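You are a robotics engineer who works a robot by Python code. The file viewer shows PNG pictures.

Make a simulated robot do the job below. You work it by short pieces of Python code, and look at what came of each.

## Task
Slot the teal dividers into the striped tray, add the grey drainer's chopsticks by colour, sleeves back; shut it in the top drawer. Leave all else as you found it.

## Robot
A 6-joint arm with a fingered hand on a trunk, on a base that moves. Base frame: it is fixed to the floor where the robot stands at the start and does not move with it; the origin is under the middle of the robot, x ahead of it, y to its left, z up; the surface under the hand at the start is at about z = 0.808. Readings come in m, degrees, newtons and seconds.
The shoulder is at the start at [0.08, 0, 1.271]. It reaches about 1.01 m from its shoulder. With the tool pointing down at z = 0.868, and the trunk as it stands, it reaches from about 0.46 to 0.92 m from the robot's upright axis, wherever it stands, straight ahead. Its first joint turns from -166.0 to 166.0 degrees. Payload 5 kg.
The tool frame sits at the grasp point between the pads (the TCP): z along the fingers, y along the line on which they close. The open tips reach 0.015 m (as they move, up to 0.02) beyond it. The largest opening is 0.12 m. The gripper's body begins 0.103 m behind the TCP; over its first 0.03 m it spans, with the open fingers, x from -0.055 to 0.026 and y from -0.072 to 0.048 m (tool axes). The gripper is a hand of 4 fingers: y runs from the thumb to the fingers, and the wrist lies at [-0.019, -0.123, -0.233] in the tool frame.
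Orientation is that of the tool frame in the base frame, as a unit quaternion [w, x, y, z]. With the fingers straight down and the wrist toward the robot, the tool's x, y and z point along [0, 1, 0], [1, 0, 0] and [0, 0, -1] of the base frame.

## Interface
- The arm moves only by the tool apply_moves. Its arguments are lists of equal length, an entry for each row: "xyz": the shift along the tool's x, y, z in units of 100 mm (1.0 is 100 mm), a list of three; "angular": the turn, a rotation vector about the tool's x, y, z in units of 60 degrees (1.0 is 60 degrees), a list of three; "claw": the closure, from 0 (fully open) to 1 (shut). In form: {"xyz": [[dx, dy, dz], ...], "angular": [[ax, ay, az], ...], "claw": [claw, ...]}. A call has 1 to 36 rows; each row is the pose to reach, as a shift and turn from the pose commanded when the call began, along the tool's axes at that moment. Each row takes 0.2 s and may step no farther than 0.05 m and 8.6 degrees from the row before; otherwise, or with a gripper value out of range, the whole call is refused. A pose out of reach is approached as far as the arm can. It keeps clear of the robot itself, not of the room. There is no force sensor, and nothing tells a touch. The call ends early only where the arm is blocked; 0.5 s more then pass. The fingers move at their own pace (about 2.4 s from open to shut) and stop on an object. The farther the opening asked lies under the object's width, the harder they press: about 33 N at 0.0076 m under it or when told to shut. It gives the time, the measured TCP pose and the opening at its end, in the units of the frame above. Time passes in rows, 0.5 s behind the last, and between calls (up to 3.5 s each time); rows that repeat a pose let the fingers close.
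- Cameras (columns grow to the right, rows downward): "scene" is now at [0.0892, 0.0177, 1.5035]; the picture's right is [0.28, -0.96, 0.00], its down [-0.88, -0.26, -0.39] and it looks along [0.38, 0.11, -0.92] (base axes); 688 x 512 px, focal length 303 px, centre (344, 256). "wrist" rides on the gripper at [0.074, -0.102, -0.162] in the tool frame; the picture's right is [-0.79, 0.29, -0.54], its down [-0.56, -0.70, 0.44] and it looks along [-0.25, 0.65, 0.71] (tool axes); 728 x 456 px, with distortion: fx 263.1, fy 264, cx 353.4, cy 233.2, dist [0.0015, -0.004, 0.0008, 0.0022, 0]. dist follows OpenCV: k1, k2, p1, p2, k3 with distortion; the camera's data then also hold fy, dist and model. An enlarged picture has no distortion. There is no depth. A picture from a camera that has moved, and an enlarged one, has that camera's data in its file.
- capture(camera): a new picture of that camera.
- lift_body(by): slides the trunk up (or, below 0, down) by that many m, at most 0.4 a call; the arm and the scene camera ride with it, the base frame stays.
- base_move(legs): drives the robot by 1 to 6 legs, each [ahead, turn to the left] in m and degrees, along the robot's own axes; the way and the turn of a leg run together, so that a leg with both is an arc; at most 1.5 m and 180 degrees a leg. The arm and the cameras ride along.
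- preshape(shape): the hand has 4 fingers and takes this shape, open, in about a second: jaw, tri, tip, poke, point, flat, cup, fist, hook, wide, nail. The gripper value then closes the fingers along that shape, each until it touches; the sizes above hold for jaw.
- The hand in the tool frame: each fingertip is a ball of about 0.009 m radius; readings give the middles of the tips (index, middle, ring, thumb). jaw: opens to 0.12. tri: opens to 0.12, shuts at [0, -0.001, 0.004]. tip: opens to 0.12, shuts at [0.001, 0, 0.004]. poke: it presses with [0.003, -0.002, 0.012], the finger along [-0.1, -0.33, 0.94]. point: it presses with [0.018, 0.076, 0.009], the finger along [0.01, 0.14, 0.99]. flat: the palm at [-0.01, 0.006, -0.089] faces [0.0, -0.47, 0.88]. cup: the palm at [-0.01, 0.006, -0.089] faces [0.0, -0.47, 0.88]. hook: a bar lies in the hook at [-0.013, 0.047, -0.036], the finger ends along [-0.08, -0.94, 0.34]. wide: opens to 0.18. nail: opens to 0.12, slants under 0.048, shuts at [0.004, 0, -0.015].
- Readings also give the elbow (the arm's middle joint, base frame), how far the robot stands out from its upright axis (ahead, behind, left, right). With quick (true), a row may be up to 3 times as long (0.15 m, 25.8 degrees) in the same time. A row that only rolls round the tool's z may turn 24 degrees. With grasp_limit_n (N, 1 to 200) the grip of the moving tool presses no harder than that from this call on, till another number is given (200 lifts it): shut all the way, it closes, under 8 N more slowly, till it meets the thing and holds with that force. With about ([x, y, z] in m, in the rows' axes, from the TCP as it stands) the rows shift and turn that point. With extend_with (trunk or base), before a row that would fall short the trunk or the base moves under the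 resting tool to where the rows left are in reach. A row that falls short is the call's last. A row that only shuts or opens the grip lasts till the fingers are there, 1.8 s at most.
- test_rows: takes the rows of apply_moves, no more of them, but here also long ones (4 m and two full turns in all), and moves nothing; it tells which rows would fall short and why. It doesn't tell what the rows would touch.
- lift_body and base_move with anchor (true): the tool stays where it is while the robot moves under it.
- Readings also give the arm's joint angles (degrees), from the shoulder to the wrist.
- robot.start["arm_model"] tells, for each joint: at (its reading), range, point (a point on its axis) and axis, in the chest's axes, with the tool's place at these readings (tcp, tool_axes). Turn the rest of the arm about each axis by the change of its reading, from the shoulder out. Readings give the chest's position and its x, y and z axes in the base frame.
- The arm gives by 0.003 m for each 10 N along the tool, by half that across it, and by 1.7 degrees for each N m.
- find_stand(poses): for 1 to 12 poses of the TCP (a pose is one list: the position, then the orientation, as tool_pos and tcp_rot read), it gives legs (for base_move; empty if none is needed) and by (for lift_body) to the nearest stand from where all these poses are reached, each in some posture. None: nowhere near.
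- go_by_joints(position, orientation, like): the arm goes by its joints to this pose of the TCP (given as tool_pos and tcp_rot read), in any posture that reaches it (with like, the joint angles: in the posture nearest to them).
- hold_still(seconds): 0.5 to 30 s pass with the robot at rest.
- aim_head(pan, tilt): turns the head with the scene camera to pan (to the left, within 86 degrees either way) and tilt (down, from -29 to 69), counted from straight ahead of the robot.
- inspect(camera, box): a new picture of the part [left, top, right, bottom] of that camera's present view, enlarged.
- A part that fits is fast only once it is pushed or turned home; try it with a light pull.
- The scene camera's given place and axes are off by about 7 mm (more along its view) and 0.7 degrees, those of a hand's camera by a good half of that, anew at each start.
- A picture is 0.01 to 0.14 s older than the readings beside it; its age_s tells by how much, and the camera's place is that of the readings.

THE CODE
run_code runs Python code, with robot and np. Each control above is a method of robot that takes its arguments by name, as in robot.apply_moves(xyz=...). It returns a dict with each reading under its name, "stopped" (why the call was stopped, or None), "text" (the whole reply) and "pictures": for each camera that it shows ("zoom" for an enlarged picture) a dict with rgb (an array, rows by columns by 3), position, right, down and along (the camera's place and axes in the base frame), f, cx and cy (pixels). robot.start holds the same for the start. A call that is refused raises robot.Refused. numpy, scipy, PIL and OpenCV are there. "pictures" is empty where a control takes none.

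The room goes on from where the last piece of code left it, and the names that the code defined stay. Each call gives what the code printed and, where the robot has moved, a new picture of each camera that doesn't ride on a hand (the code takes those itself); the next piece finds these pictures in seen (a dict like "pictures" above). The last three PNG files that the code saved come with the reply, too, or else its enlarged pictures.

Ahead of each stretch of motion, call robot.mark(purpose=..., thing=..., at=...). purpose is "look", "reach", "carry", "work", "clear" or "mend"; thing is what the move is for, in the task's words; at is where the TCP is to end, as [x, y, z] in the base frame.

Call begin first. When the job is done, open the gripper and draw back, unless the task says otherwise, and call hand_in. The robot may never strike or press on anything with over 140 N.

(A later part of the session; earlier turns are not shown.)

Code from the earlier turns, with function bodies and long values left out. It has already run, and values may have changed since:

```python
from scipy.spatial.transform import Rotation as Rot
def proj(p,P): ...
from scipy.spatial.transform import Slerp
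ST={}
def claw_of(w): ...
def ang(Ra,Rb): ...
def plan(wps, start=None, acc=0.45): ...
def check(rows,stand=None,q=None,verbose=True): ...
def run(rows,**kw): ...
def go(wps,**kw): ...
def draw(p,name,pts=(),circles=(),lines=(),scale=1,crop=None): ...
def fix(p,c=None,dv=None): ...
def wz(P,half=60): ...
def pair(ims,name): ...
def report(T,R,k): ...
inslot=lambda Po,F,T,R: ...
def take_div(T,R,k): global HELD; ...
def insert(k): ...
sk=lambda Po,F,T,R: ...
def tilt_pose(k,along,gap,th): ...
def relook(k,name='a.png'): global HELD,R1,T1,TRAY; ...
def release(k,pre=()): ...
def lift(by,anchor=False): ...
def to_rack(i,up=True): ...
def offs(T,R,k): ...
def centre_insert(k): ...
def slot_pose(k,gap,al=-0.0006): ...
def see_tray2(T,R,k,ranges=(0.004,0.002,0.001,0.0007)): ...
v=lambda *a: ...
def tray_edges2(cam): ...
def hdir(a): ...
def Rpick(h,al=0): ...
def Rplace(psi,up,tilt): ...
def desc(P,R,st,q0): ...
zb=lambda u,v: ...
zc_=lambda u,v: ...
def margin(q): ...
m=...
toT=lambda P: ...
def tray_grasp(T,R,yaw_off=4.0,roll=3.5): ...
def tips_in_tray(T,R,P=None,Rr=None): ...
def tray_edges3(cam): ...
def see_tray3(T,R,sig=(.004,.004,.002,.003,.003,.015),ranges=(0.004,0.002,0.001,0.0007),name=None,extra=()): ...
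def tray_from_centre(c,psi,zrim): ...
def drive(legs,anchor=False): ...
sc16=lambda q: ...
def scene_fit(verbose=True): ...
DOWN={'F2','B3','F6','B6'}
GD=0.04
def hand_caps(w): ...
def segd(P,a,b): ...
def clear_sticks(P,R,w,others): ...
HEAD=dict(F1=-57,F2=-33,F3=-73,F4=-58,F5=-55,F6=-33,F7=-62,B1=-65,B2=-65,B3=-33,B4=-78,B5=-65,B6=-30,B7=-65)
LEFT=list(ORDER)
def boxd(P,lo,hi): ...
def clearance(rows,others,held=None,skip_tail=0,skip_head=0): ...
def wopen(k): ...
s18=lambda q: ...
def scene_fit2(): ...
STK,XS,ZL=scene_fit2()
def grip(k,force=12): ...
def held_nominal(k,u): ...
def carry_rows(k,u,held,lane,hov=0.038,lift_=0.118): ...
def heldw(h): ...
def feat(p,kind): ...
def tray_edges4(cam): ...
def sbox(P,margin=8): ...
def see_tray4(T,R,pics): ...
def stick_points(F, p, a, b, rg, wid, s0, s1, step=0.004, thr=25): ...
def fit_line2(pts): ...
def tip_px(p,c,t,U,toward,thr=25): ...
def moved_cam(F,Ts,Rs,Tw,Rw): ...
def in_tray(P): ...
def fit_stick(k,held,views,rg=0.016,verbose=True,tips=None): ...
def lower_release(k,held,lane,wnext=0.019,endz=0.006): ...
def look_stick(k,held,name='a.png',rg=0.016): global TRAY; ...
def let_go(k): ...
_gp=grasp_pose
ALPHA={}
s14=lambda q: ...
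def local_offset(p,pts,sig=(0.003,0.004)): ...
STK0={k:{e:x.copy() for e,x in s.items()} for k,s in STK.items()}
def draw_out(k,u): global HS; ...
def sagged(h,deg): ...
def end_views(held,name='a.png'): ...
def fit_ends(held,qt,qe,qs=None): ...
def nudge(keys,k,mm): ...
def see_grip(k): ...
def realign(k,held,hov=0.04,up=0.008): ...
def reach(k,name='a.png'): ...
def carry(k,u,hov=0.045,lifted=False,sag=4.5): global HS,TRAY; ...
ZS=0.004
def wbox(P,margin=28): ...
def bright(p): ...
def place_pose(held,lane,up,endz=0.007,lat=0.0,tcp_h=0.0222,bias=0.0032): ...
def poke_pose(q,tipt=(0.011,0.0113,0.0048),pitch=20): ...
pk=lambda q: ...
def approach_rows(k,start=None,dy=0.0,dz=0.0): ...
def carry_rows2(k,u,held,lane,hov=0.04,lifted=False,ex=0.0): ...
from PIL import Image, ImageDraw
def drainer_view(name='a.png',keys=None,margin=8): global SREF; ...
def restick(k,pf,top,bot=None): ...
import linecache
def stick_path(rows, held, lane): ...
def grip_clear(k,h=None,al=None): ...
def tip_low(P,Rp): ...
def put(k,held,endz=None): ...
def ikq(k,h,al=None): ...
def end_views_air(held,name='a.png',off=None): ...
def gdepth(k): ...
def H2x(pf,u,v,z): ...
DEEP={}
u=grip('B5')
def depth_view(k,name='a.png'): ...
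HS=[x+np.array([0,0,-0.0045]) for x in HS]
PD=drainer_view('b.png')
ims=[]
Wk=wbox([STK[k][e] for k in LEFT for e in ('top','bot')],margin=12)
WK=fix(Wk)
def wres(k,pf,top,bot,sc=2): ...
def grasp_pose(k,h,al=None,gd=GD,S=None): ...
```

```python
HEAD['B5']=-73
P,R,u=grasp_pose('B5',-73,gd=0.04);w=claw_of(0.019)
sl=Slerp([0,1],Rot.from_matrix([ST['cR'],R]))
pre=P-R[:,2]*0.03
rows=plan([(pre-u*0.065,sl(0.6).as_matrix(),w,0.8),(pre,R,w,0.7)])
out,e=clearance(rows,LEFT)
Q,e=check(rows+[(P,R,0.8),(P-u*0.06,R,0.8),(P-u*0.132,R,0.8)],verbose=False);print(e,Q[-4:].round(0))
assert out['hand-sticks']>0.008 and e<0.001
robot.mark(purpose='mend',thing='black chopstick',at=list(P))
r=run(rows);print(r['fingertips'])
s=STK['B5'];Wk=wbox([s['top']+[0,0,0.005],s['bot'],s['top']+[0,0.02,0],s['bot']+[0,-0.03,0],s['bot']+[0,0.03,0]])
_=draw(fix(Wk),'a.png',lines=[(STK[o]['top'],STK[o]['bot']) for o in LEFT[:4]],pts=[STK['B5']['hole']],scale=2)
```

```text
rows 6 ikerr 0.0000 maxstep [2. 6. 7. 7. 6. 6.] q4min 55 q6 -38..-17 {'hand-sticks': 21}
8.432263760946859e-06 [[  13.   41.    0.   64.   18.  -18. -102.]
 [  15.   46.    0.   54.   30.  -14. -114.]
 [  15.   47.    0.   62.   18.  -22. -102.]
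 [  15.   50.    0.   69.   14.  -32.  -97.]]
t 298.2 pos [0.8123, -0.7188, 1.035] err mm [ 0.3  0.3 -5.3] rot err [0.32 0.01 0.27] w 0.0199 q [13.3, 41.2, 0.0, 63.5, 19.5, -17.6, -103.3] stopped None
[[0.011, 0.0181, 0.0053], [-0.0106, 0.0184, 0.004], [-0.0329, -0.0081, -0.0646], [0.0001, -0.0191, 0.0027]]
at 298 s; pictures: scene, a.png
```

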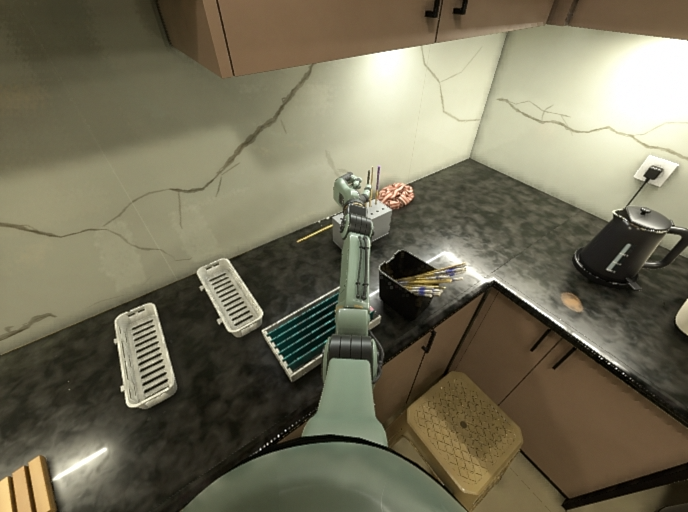

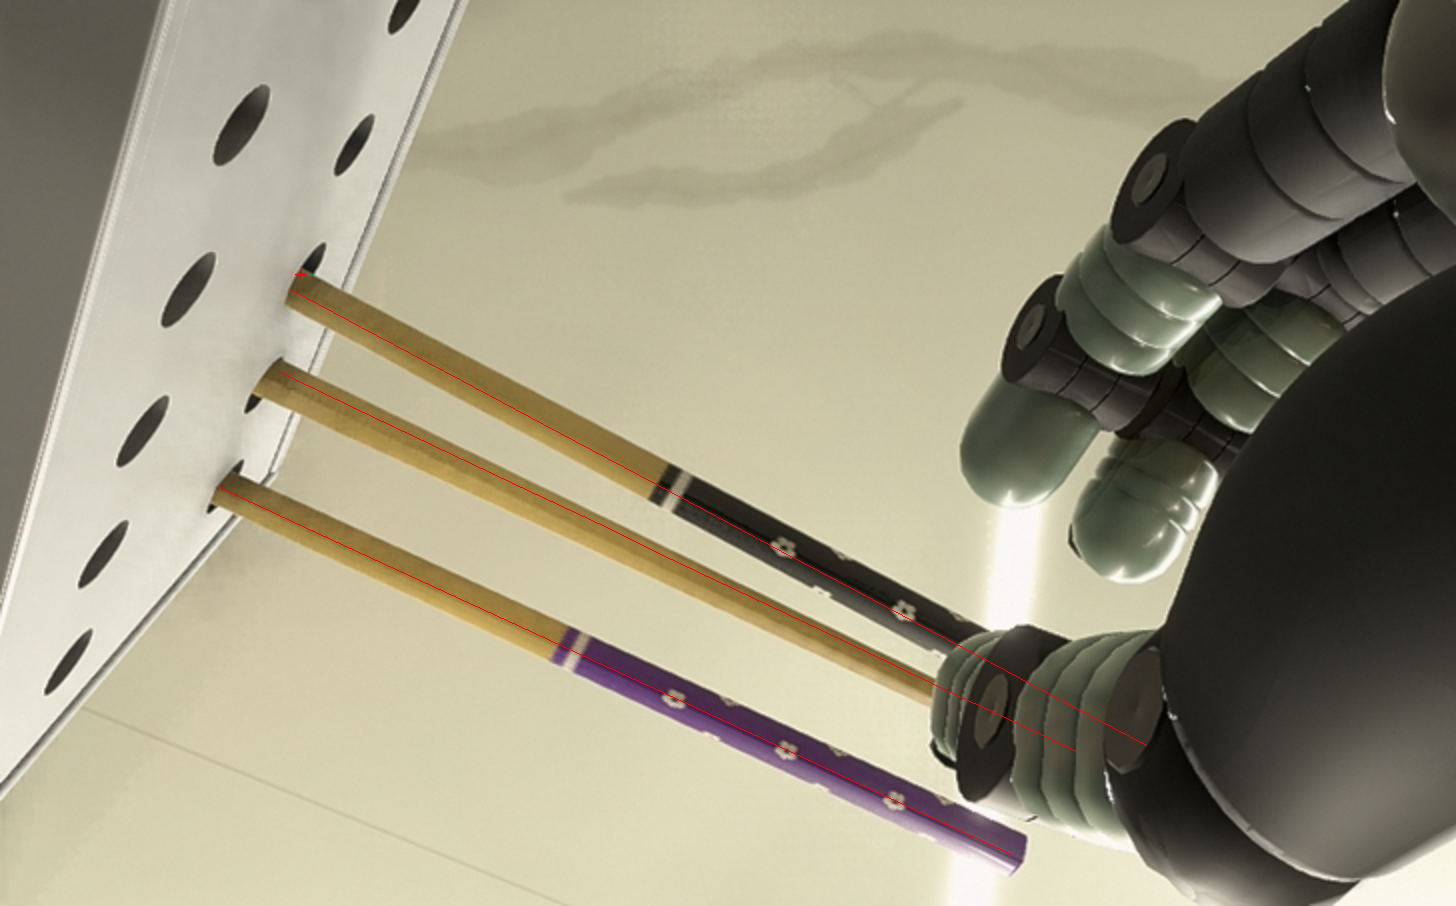

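```python
u=grip('B5')
depth_view('B5')
```

```text
t 301.1 pos [0.8202, -0.7482, 1.0324] err mm [-0.7 -0.5 -5.5] rot err [ 0.27 -0.05  0.32] w 0.0 q [14.7, 46.1, 0.0, 53.7, 31.5, -13.7, -115.5] stopped None
[[0.011, 0.005, 0.0065], [-0.0109, 0.0066, 0.005], [-0.0332, -0.0082, -0.0655], [0.0001, -0.0081, 0.0037]]
yc -0.00115
at 301 s; pictures: scene, a.png
```

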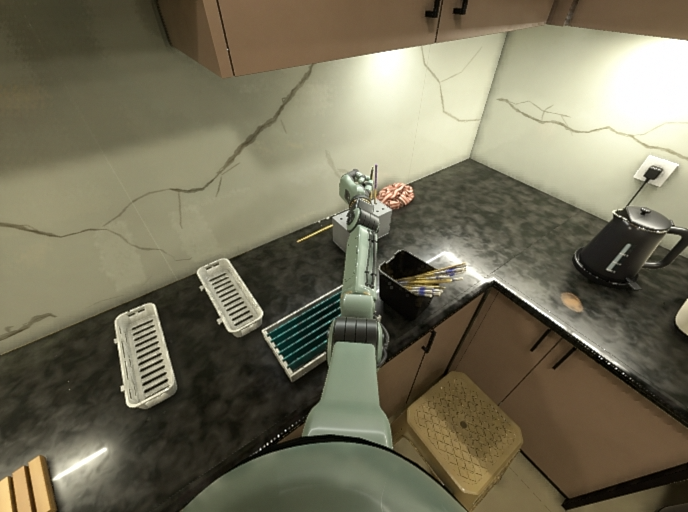

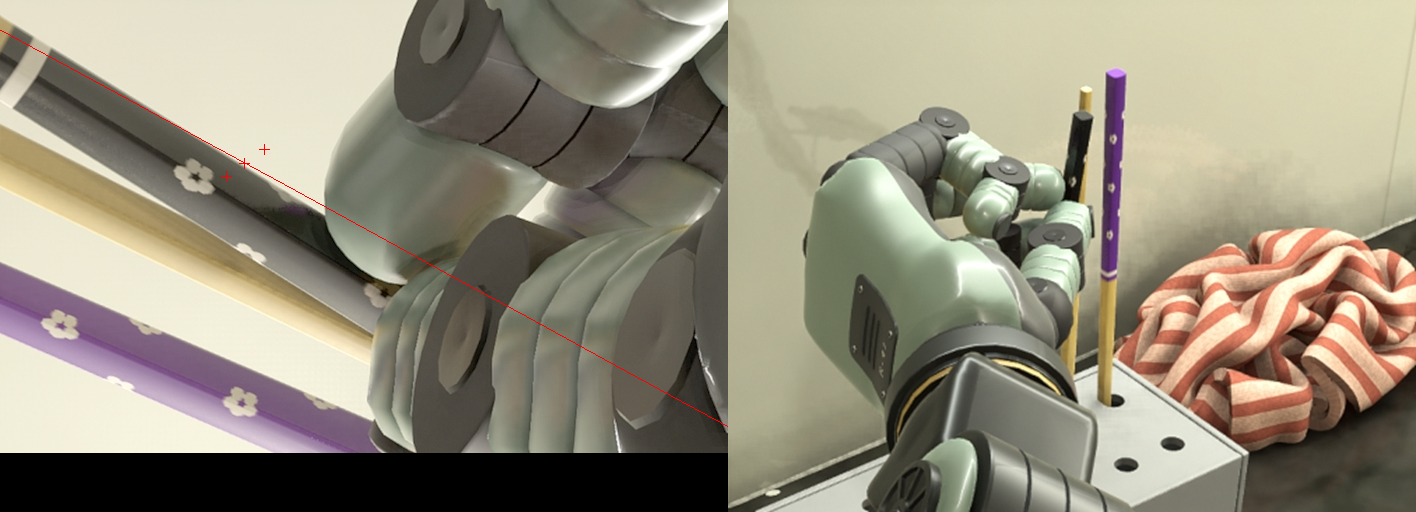

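```python
P0=ST['cp'].copy();R0_=ST['cR'].copy()
robot.mark(purpose='mend',thing='black chopstick',at=list(P0-R0_[:,2]*0.012))
r=go([(P0-R0_[:,2]*0.012,R0_,claw_of(0.019),0.15)])
print(r['fingertips'])
PD=drainer_view('b.png')
s=STK['B5'];Wk=wbox([s['top']+[0,0,0.005],s['bot'],s['top']+[0,0.02,0],s['bot']+[0,-0.03,0],s['bot']+[0,0.03,0]]);WK=fix(Wk)
_=draw(WK,'a.png',lines=[(STK[o]['top'],STK[o]['bot']) for o in LEFT[:4]],pts=[STK['B5']['hole']],scale=2)
```

```text
t 302.1 pos [0.8195, -0.7356, 1.0334] err mm [ 2.2  0.7 -5.4] rot err [ 0.45 -0.08  0.27] w 0.0143 q [14.1, 44.1, 0.0, 57.8, 25.8, -15.3, -109.7] stopped None
[[0.0113, 0.0177, 0.0054], [-0.0124, 0.0181, 0.0044], [-0.0332, -0.0082, -0.0655], [0.0, -0.018, 0.0043]]
B5 top [634.3 224.6]; B5 bot [574.2 879.6]; B6 top [696.5 151.8]; B6 bot [651.7 834.1]; B7 top [803.5 144.9]; B7 bot [751.9 795. ]; (1376, 1024)
at 302 s; pictures: scene, b.png, a.png
```

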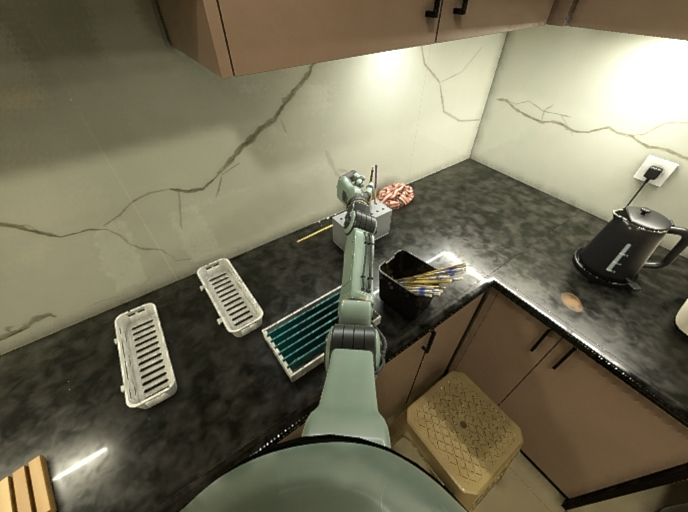

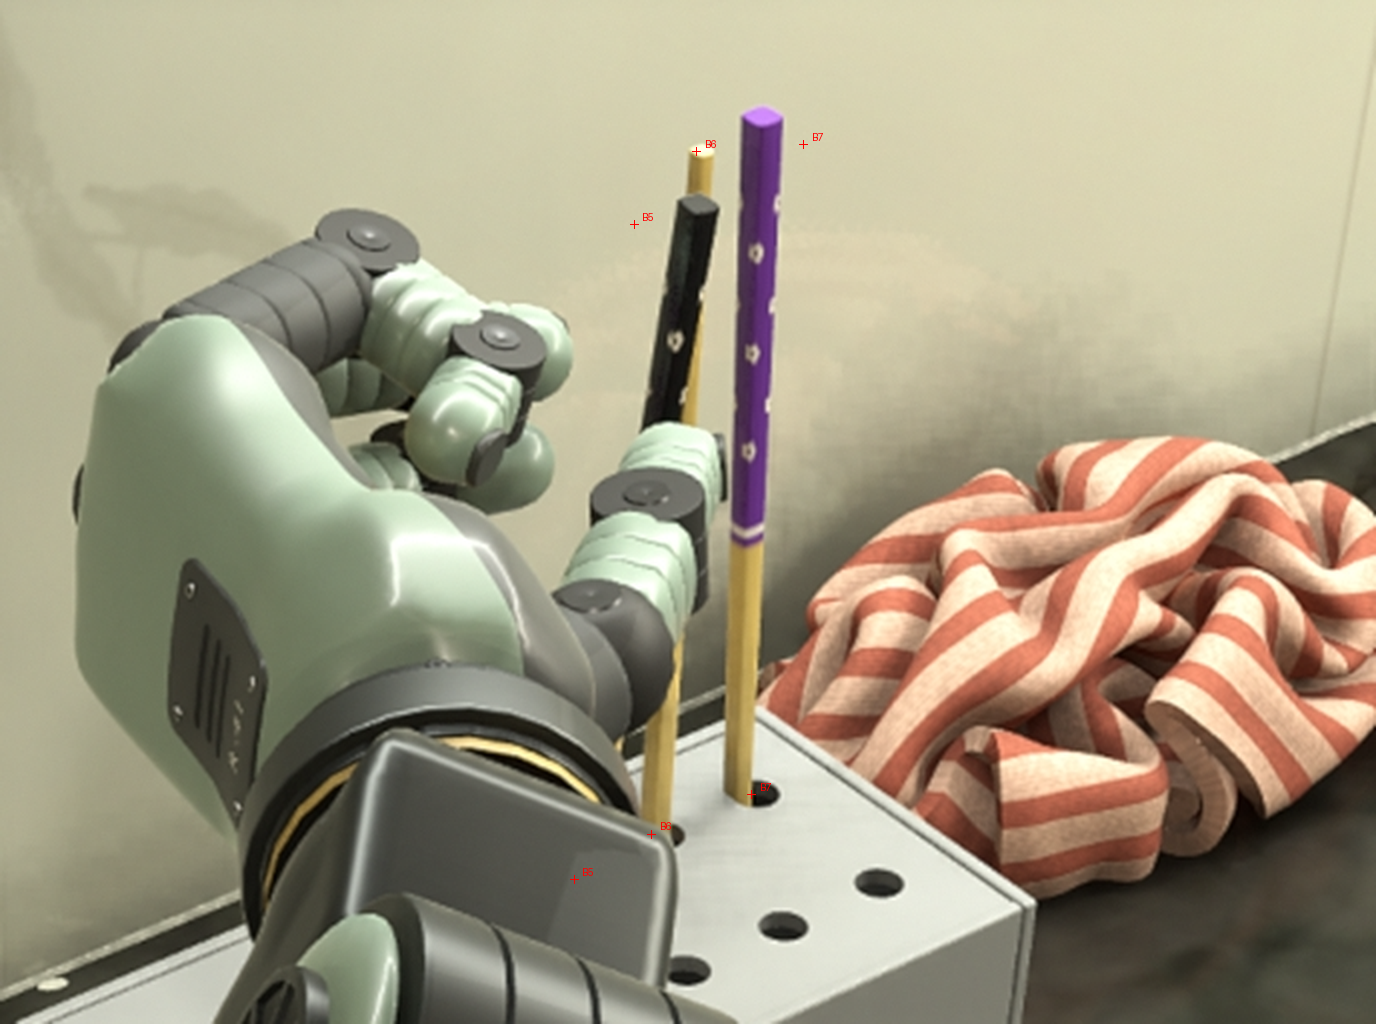

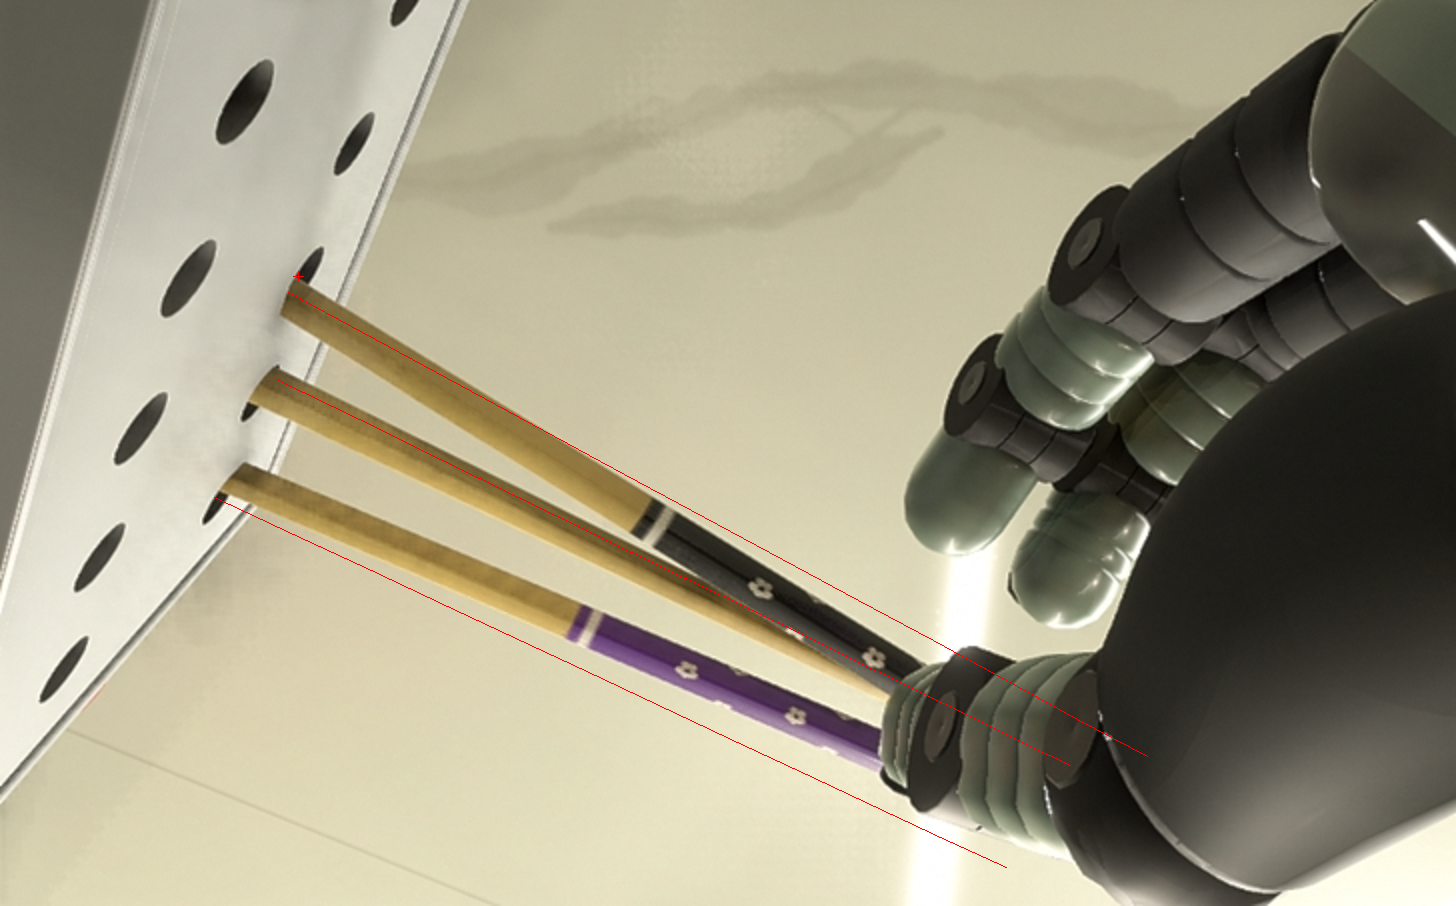

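```python
restick('B5',PD,(698-4.5,204+1))
restick('B7',PD,(762-4.5,117+1),(738-4.5,794))
for k in LEFT: print(k,STK[k]['top'].round(4),STK[k]['bot'].round(4),'off',((STK[k]['top']-STK0[k]['top'])*1000).round(1))
im=Image.open('b.png').convert('RGB');d=ImageDraw.Draw(im)
off=STK['B5']['top']-STK0['B5']['top']
ft=np.array(ST['r']['fingertips']);ftn=np.array([[0.0113,0.018,0.0048],[-0.0113,0.018,0.0048],[-0.033,-0.008,-0.0655],[0.0002,-0.0187,0.0033]])
for t in ftn:
    X=ST['cp']+ST['cR']@t-off;uv=np.array(proj(PD,X)).ravel()*2+0.5+[4.5,-1];rr=0.009*PD['f']/((X-PD['position'])@PD['along'])*2
    d.ellipse([uv[0]-rr,uv[1]-rr,uv[0]+rr,uv[1]+rr],outline=(255,0,0));print(uv.round(1),rr)
im.crop((350,180,850,600)).resize((1250,1050),Image.LANCZOS).save('c.png')
im=draw(WK,None,lines=[(STK[o]['top'],STK[o]['bot']) for o in LEFT[:4]],scale=2);d=ImageDraw.Draw(im)
for t in ftn:
    X=ST['cp']+ST['cR']@t;uv=np.array(proj(WK,X)).ravel()*2+0.5;rr=0.009*WK['f']/((X-WK['position'])@WK['along'])*2
    d.ellipse([uv[0]-rr,uv[1]-rr,uv[0]+rr,uv[1]+rr],outline=(255,0,0))
im.save('a.png')
```

```text
B5 top moved [ -1.3 -13.6   0. ]
B7 top moved [13.3 -0.3  0. ]
B7 bot moved [2.7 2.8 0. ] rel hole [2.7 2.  0. ]
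B5 [ 0.8181 -0.7642  1.0775] [ 0.8297 -0.7544  0.9224] off [ 0.2 -0.7  0.1]
B6 [ 0.8351 -0.7774  1.0791] [ 0.8342 -0.7771  0.9239] off [ 2.4 -0.   1.5]
B7 [ 0.8358 -0.7963  1.0776] [ 0.8323 -0.8013  0.9225] off [ 0.2 -0.7  0.1]
[504.8 447.5] 46.55700218361123
[519.9 341.1] 47.26127130510764
[448. 418.] 50.77919469330206
[670.7 465.7] 47.593014550010615
at 302 s; pictures: c.png, a.png
```

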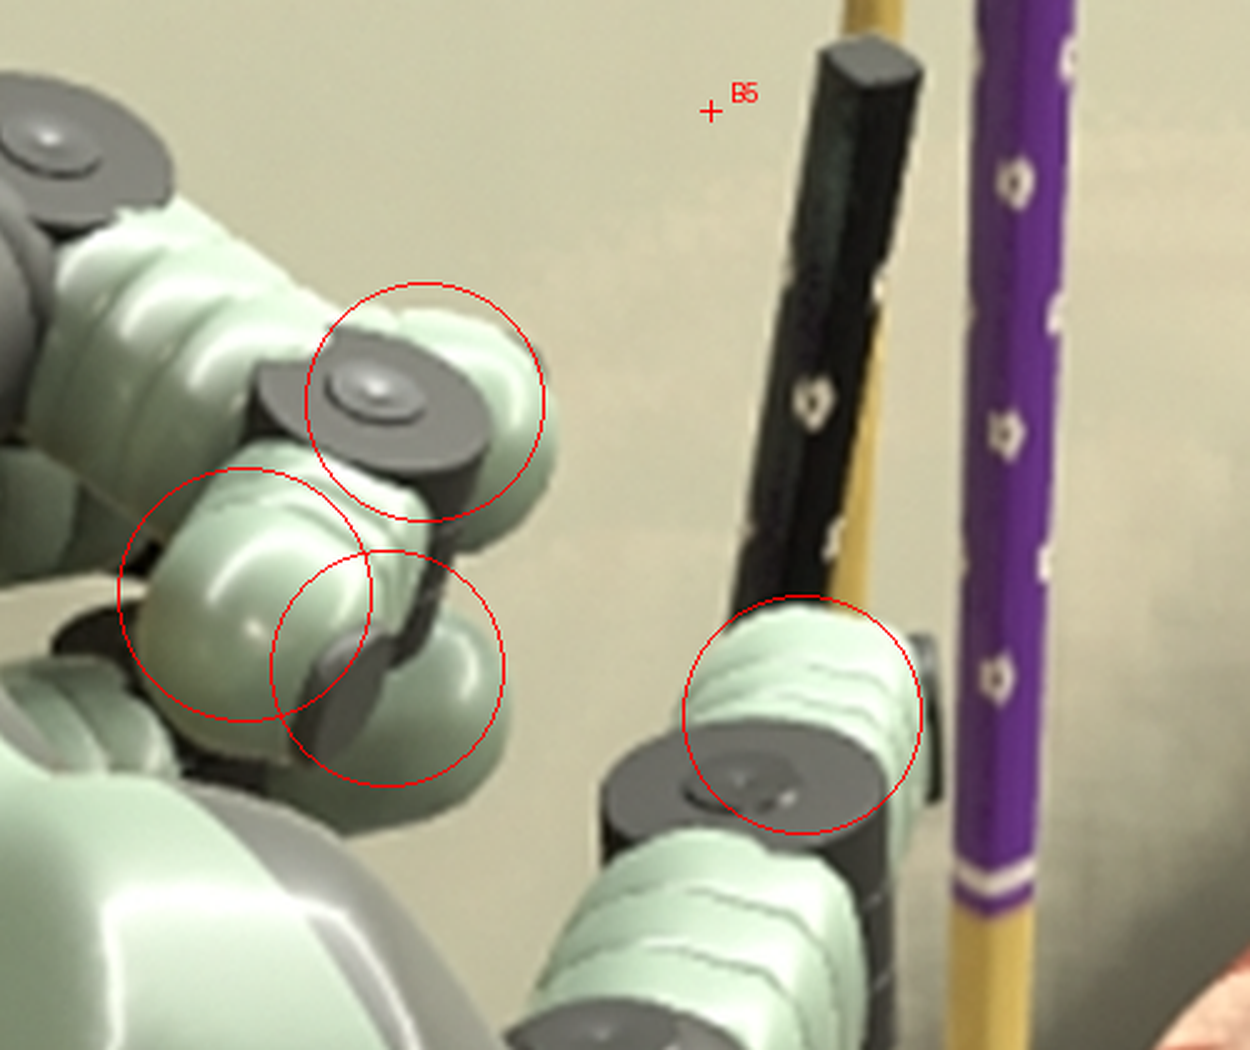

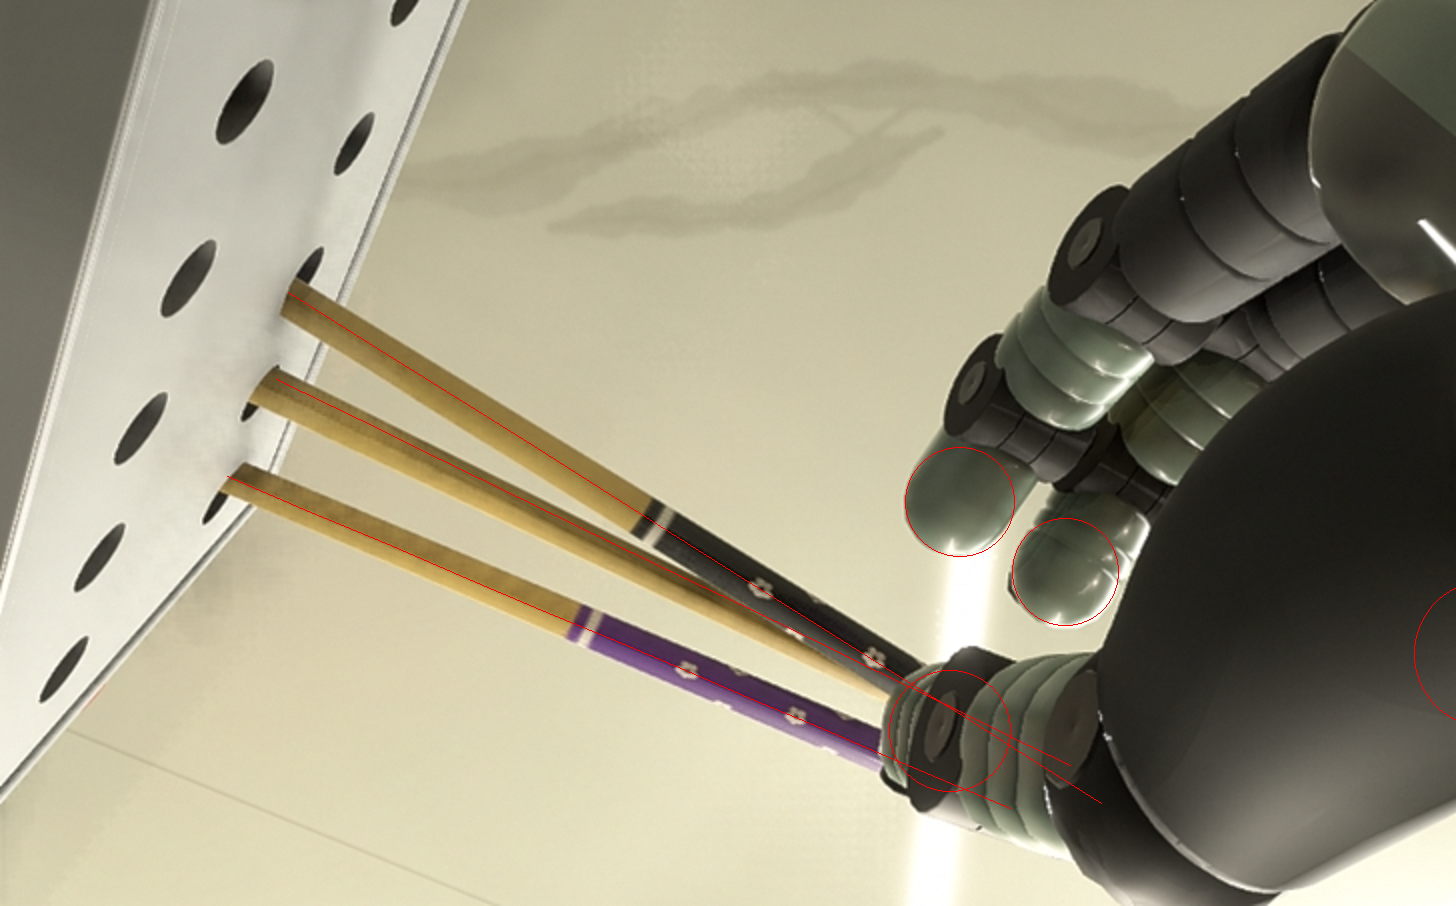

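```python
def ray(p,u,v):
    d=np.array(p['along'])+np.array(p['right'])*(u-p['cx'])/p['f']+np.array(p['down'])*(v-p['cy'])/p['f'];return np.array(p['position']),d/np.linalg.norm(d)
def tri2(r1,r2):
    A=np.zeros((3,3));b=np.zeros(3)
    for o,d in (r1,r2): M_=np.eye(3)-np.outer(d,d);A+=M_;b+=M_@o
    X=np.linalg.solve(A,b);return X,np.linalg.norm(np.cross(X-r1[0],r1[1]))*2
sh=np.array([4.5+3.5,-1+12.0])   # picture shift that lays the model fingertips on the seen ones
for nm,qs,qw in (('fl2',(752,353),(796,716)),('fl3',(748,452),(686,670)),('band',(747,531),(590,626))):
    o,d=ray(PD,*((np.array(qs)-sh-0.5)/2));X,e=tri2((o+off,d),ray(WK,*((np.array(qw)-0.5)/2)))
    s=STK['B7'];uu=(s['bot']-s['top'])/np.linalg.norm(s['bot']-s['top']);dd=X-s['top'];al=dd@uu
    print(nm,X.round(4),'gap %.1f'%(e*1000),'along %.1f'%(al*1000),'off axis',((dd-al*uu)*1000).round(1))
# holes
Hs_=[(879,883),(784,926),(688,970)];Hw_=[(63,668),(99,557),(141,428)]
for qs,qw in zip(Hs_,Hw_):
    o,d=ray(PD,*((np.array(qs)-sh-0.5)/2));X,e=tri2((o+off,d),ray(WK,*((np.array(qw)-0.5)/2)))
    print('hole',X.round(4),'gap %.1f'%(e*1000),'vs model',((X-(H2x(PD,qs[0]-4.5,qs[1]+1,0.9223)+off))*1000).round(1))
```

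```text
fl2 [ 0.8346 -0.7967  1.03  ] gap 0.7 along 47.6 off axis [-0.1  1.2 -0. ]
fl3 [ 0.8344 -0.7977  1.0075] gap 1.0 along 70.1 off axis [ 0.1  0.9 -0. ]
band [ 0.8352 -0.7996  0.9883] gap 0.3 along 89.3 off axis [ 1.4 -0.4 -0. ]
hole [ 0.7926 -0.8047  0.9226] gap 1.3 vs model [ 2.6 -2.1  0.2]
hole [ 0.794  -0.7792  0.9223] gap 1.2 vs model [ 3.  -2.4 -0.1]
hole [ 0.7956 -0.7539  0.9218] gap 0.6 vs model [ 3.8 -2.8 -0.5]
at 302 s; pictures: none, as the robot has not moved
```

```python
import re
L10=''.join(linecache.getlines('code10'))
m=re.search(r'def ray\(.*?(?=\ndef )',L10,re.S);print(m.group(0));exec(m.group(0))
B6UP={e:STK['B6'][e].copy() for e in STK['B6']}
for k in LEFT:
    for e in ('top','bot','hole'): STK[k][e]=STK0[k][e]+np.array([0.0032,-0.0031,0.0001])
AIM={'B5':(-0.0018,0.0067),'B7':(-0.0012,0.0067)}
def grasp_pose(k,h,al=None,gd=GD,S=None):
    P,R,u=_gp(k,h,al=ALPHA.get(k,0) if al is None else al,gd=gd,S=S)
    y,z=AIM.get(k,(0,ZS))
    return P-R[:,1]*y-R[:,2]*(z-ZS),R,u
print([(h,{k:float(v) for k,v in grip_clear('B5',h).items()}) for h in (-75,-70,-65,-60)])
P,R,u=grasp_pose('B5',-67,gd=0.04);print((P-ST['cp'])@ST['cR']*1000)
```

```text
Traceback (most recent call last):
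  File "code164", line 3, in <module>
    m=re.search(r'def ray\(.*?(?=\ndef )',L10,re.S);print(m.group(0));exec(m.group(0))
                                                          ^^^^^^^
AttributeError: 'NoneType' object has no attribute 'group'
at 302 s; pictures: none, as the robot has not moved
```

```python
t=''.join(linecache.getlines('code4'));i=t.index('def ray(');exec(t[i:t.index('def hit(',i)])
B6UP={e:STK['B6'][e].copy() for e in STK['B6']}
for k in LEFT:
    for e in ('top','bot','hole'): STK[k][e]=STK0[k][e]+np.array([0.0032,-0.0031,0.0001])
AIM={'B5':(-0.0018,0.0067),'B7':(-0.0012,0.0067)}
def grasp_pose(k,h,al=None,gd=GD,S=None):
    P,R,u=_gp(k,h,al=ALPHA.get(k,0) if al is None else al,gd=gd,S=S)
    y,z=AIM.get(k,(0,ZS))
    return P-R[:,1]*y-R[:,2]*(z-ZS),R,u
print([(h,{k:float(v) for k,v in grip_clear('B5',h).items()}) for h in (-75,-70,-65,-60)])
P,R,u=grasp_pose('B5',-67,gd=0.04);print((P-ST['cp'])@ST['cR']*1000, ang(R,ST['cR']))
```

```text
[(-75, {'B6': 8.3}), (-70, {'B6': 9.4}), (-65, {'B6': 10.4}), (-60, {'B6': 11.4})]
[-1.7831 -0.6183 21.6739] 7.815794520707616
at 302 s; pictures: none, as the robot has not moved
```

```python
HEAD['B5']=-67
P,R,u=grasp_pose('B5',-67,gd=0.04)
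robot.mark(purpose='reach',thing='black chopstick',at=list(P))
r=go([(P,R,None,0.3)]);print(r['fingertips'])
def centre_view(k,name='a.png'):
    s=STK[k];uu=s['bot']-s['top'];uu/=np.linalg.norm(uu);g=ST['cp']+ST['cR']@[0,0,0.004];sg=-1 if k in DOWN else 1
    Wk=fix(wz(g+uu*0.02*sg,45));Sk=sbox([STK0[k]['top']+[0,0.035,0],STK0[k]['top']+[0,-0.035,0],STK0[k]['top']+[0,0,-0.08]],margin=4);Sk['cam']='s';Sf=fix(Sk)
    i1=draw(bright(Wk),None,lines=[(s['top'],s['bot'])]);i2=draw(Sf,None,pts=[STK0[k]['top']])
    for im,F,o in ((i1,Wk,0),(i2,Sf,STK[k]['top']-STK0[k]['top'])):
        d=ImageDraw.Draw(im)
        for t in np.array(ST['r']['fingertips'])[[0,1,3]]:
            X=ST['cp']+ST['cR']@t-o;uv=np.array(proj(F,X)).ravel();rr=0.009*F['f']/((X-F['position'])@F['along'])
            d.ellipse([uv[0]-rr,uv[1]-rr,uv[0]+rr,uv[1]+rr],outline=(255,0,0))
    pair([i1,i2],name)
centre_view('B5')
```

```text
t 303.4 pos [0.8241, -0.7566, 1.033] err mm [ 1.   0.7 -5.9] rot err [0.37 0.16 0.09] w 0.0168 q [17.6, 49.1, 0.0, 50.2, 52.0, -21.0, -131.4] stopped None
[[0.0113, 0.0177, 0.0054], [-0.0124, 0.0181, 0.0044], [-0.0332, -0.0082, -0.0655], [0.0008, -0.0193, 0.004]]
at 303 s; pictures: scene, a.png
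```

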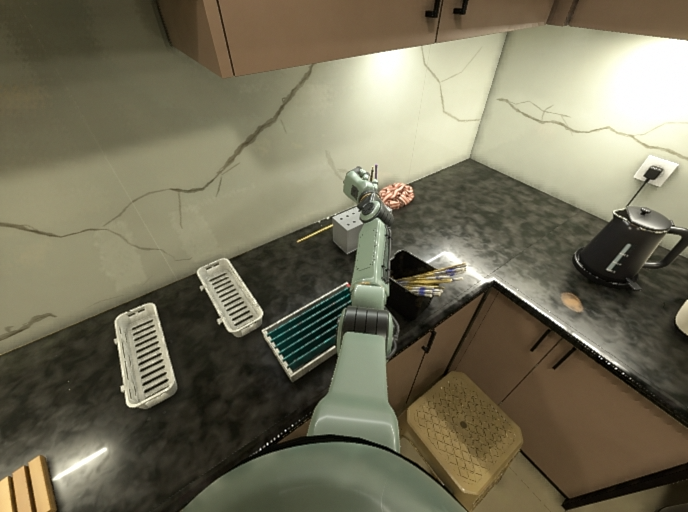

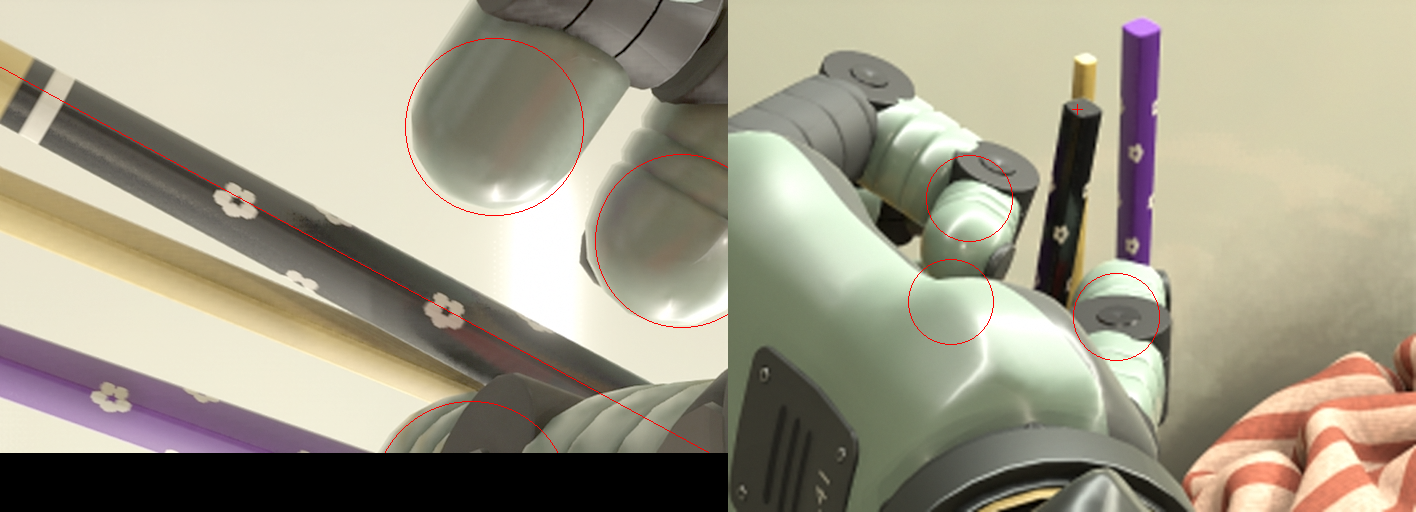

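```python
r=run([(ST['cp'].copy(),ST['cR'].copy(),1.0)],grasp_limit_n=7);print(r['fingertips'])
centre_view('B5')
```

```text
t 304.5 pos [0.8242, -0.7562, 1.0327] err mm [ 1.1  1.1 -6.2] rot err [0.44 0.12 0.02] w 0.0016 q [17.6, 49.0, 0.0, 50.3, 51.7, -21.0, -131.1] stopped None
[[0.0111, 0.0098, 0.0054], [-0.0107, 0.0114, 0.0051], [-0.0327, -0.0074, -0.0662], [0.0, -0.0104, 0.004]]
at 305 s; pictures: scene, a.png
```

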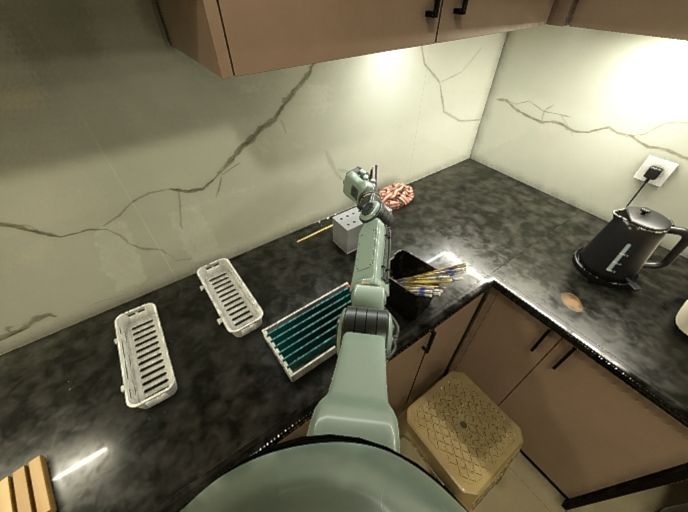

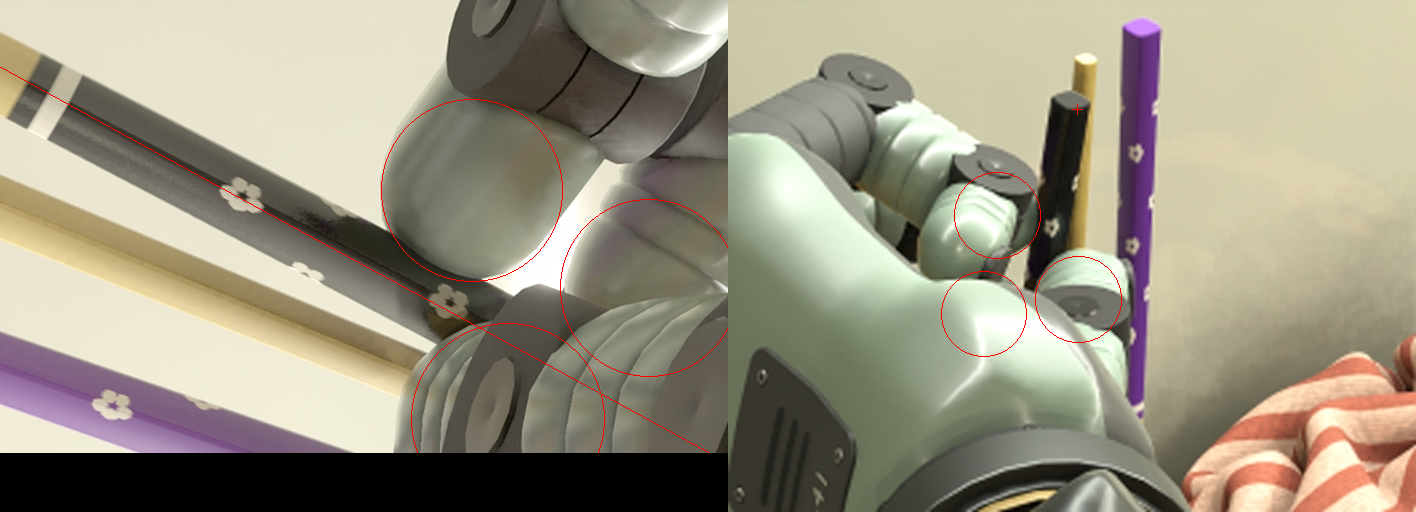

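```python
draw_out('B5',u)
print(ST['r']['fingertips'])
HS=[x+np.array([0,0,0.003]) for x in HS]
end_views_air(HS,name='b.png',off=np.array([0.0032,-0.0031,0.0]))
```

```text
t 306.1 pos [0.8142, -0.7664, 1.1614] err mm [ 0.6 -1.1 -4.9] rot err [0.46 0.   0.13] w 0.0021 q [18.7, 53.8, 0.0, 62.5, 32.0, -34.7, -108.6] stopped None
[[0.0109, 0.0103, 0.0032], [-0.0107, 0.0114, 0.0051], [-0.0333, -0.0041, -0.077], [0.0, -0.0097, 0.0035]]
predicted [197.0489 226.4531] [606.898  230.8965] [999.4818 239.5777]
at 306 s; pictures: scene, a.png, b.png
```

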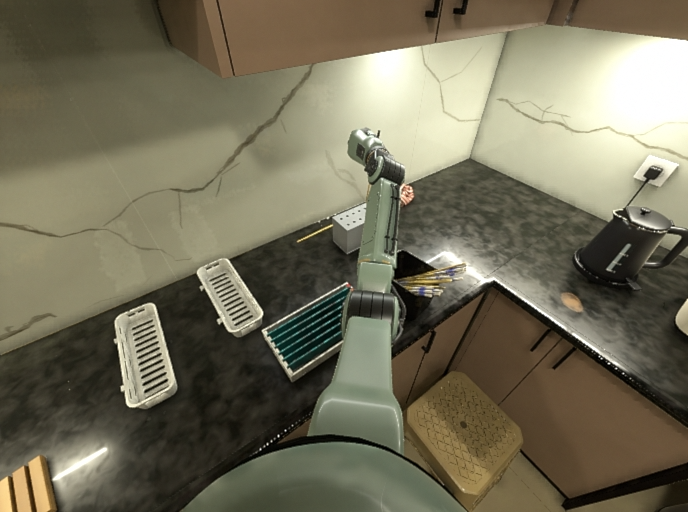

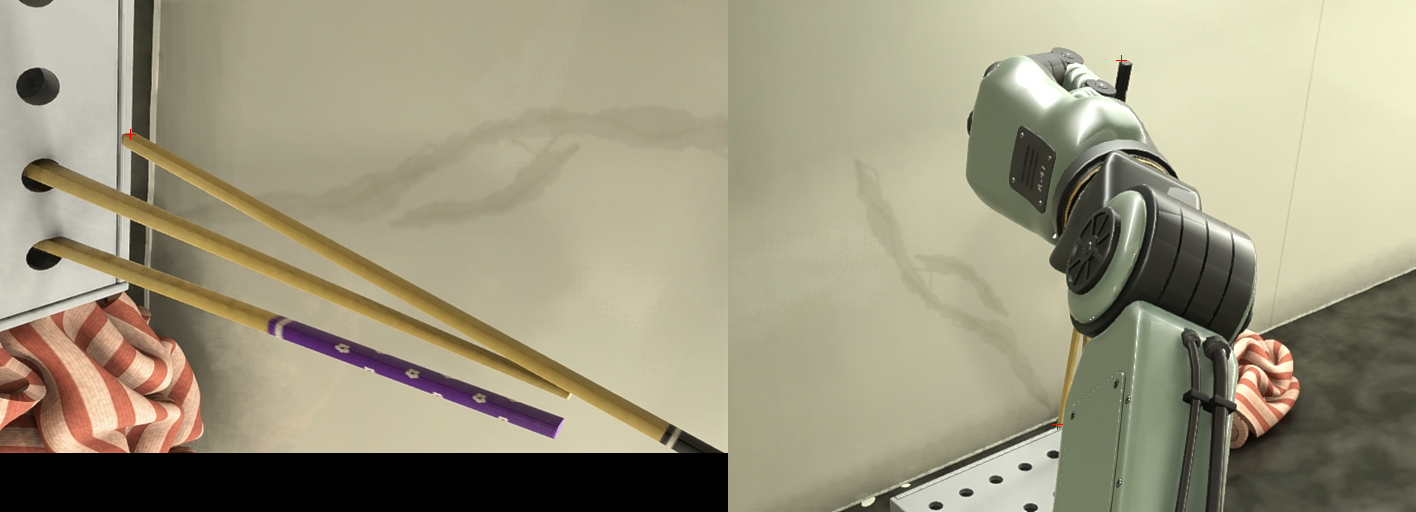

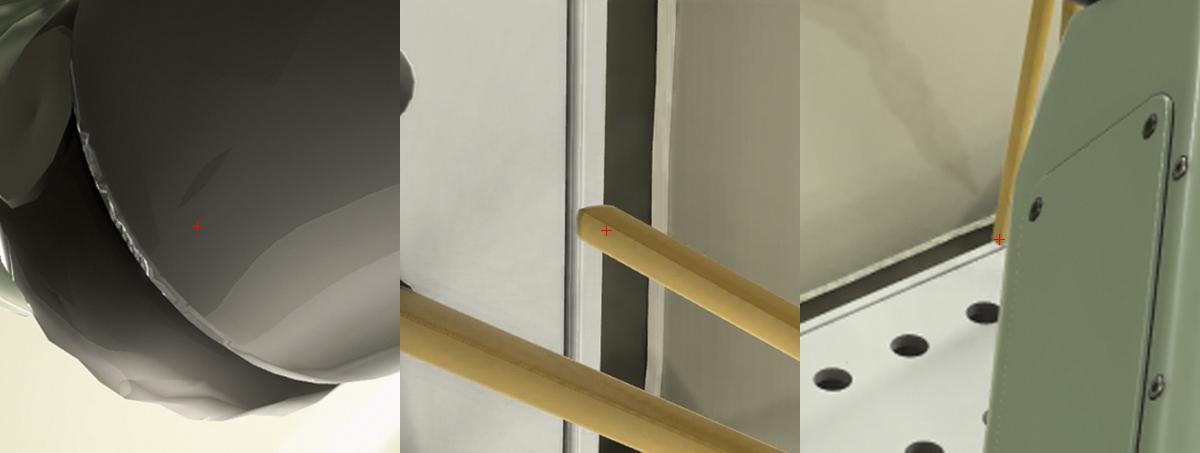

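```python
H2=carry('B5',u,hov=0.053,lifted=True,sag=3)
```

```text
rows 15 ikerr 0.0000 maxstep [ 2.  5. 10.  6. 11. 10.] q4min 62 q6 -113..-34 {'stick-drainer': 28, 'stick-sticks': 26}
t 309.6 pos [0.5049, -0.4632, 0.9152] err mm [-0.1  0.2 -2. ] rot err [0.12 0.   0.33] w 0.002 q [29.2, 19.7, 0.0, 116.8, 32.6, -110.7, -37.0] stopped None
[[0.0109, 0.0103, 0.0032], [-0.0107, 0.0114, 0.0051], [-0.0333, -0.0041, -0.077], [0.0, -0.0097, 0.0035]]
tray [ 0.4977 -0.2341  0.8416] [ -0.34  -0.19 -91.63] n 538 inl 0.96 med 0.137 d [ 2.1  0.9 -0.4 -0.3 -0.2 -0.3]
tray [ 0.4967 -0.2327  0.8414] [ -0.43  -0.18 -91.41] n 640 inl 0.95 med 0.154 d [ 0.4  0.4 -0.8 -0.4 -0.2 -0.1]
stick: dy -0.7 dz 2.4 yaw 0.5 pitch -2.8 slide -1.3 sd end mm [0.9 1.7] cost 2.1 n [47, 47] | grip end [267.7  12.5  72.8] free end [ 9.4 13.6 43.6]
at 310 s; pictures: scene, a.png
```

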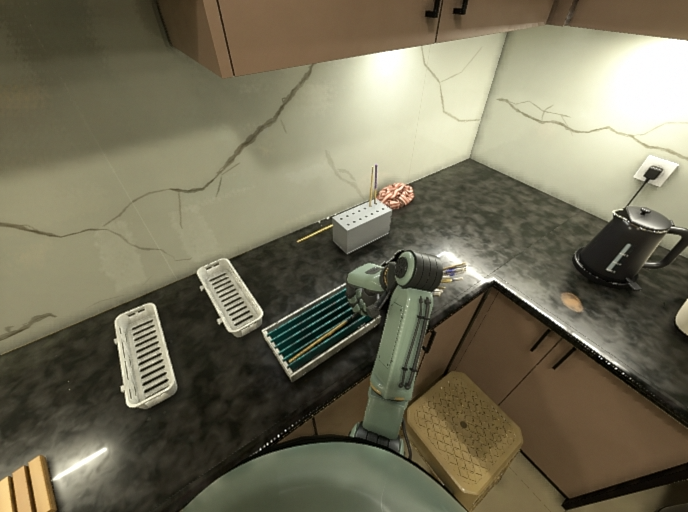

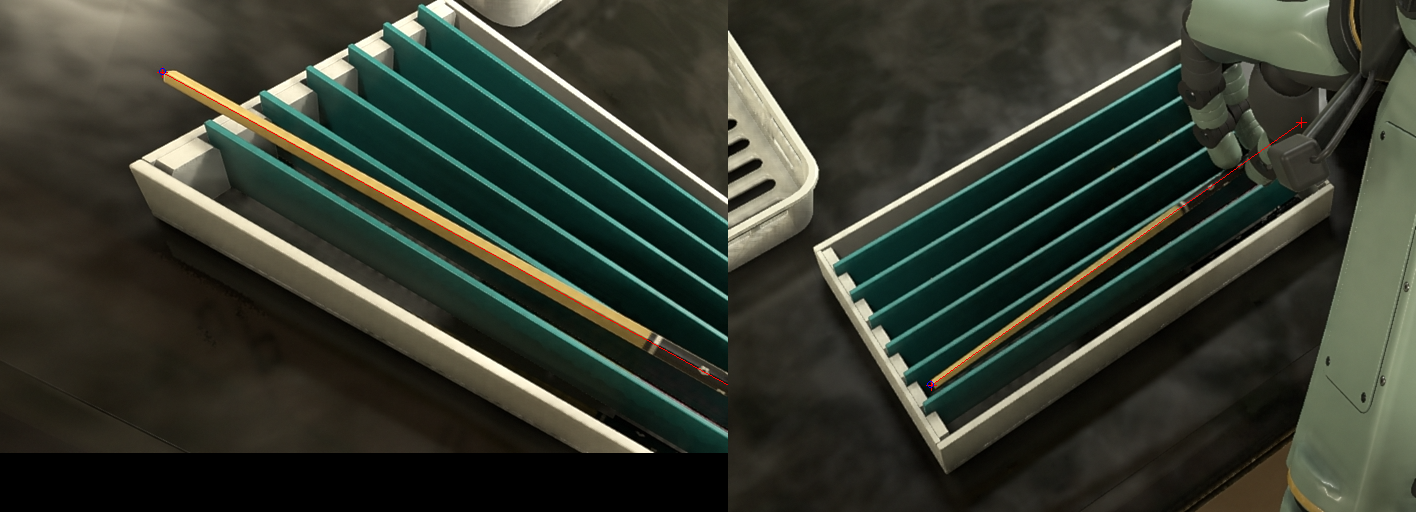

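```python
put('B5',H2)
PD=drainer_view('b.png')
```

```text
t 311.0 pos [0.5076, -0.4642, 0.8626] err mm [ 1.4  2.2 -2.5] rot err [0.32 0.12 0.12] w 0.0019 q [28.2, 14.8, 0.0, 113.8, 29.1, -102.7, -42.7] stopped None
t 312.6 pos [0.5068, -0.4637, 0.8625] err mm [ 0.6  2.7 -2.6] rot err [0.32 0.12 0.12] w 0.0141 q [28.2, 14.7, 0.0, 113.9, 29.0, -102.7, -42.8] stopped None
B6 top [679.1 176.2]; B6 bot [632.6 882.2]; B7 top [742.2 141.2]; B7 bot [717.3 840.8]; (1376, 1024)
at 313 s; pictures: scene, c.png, b.png
```

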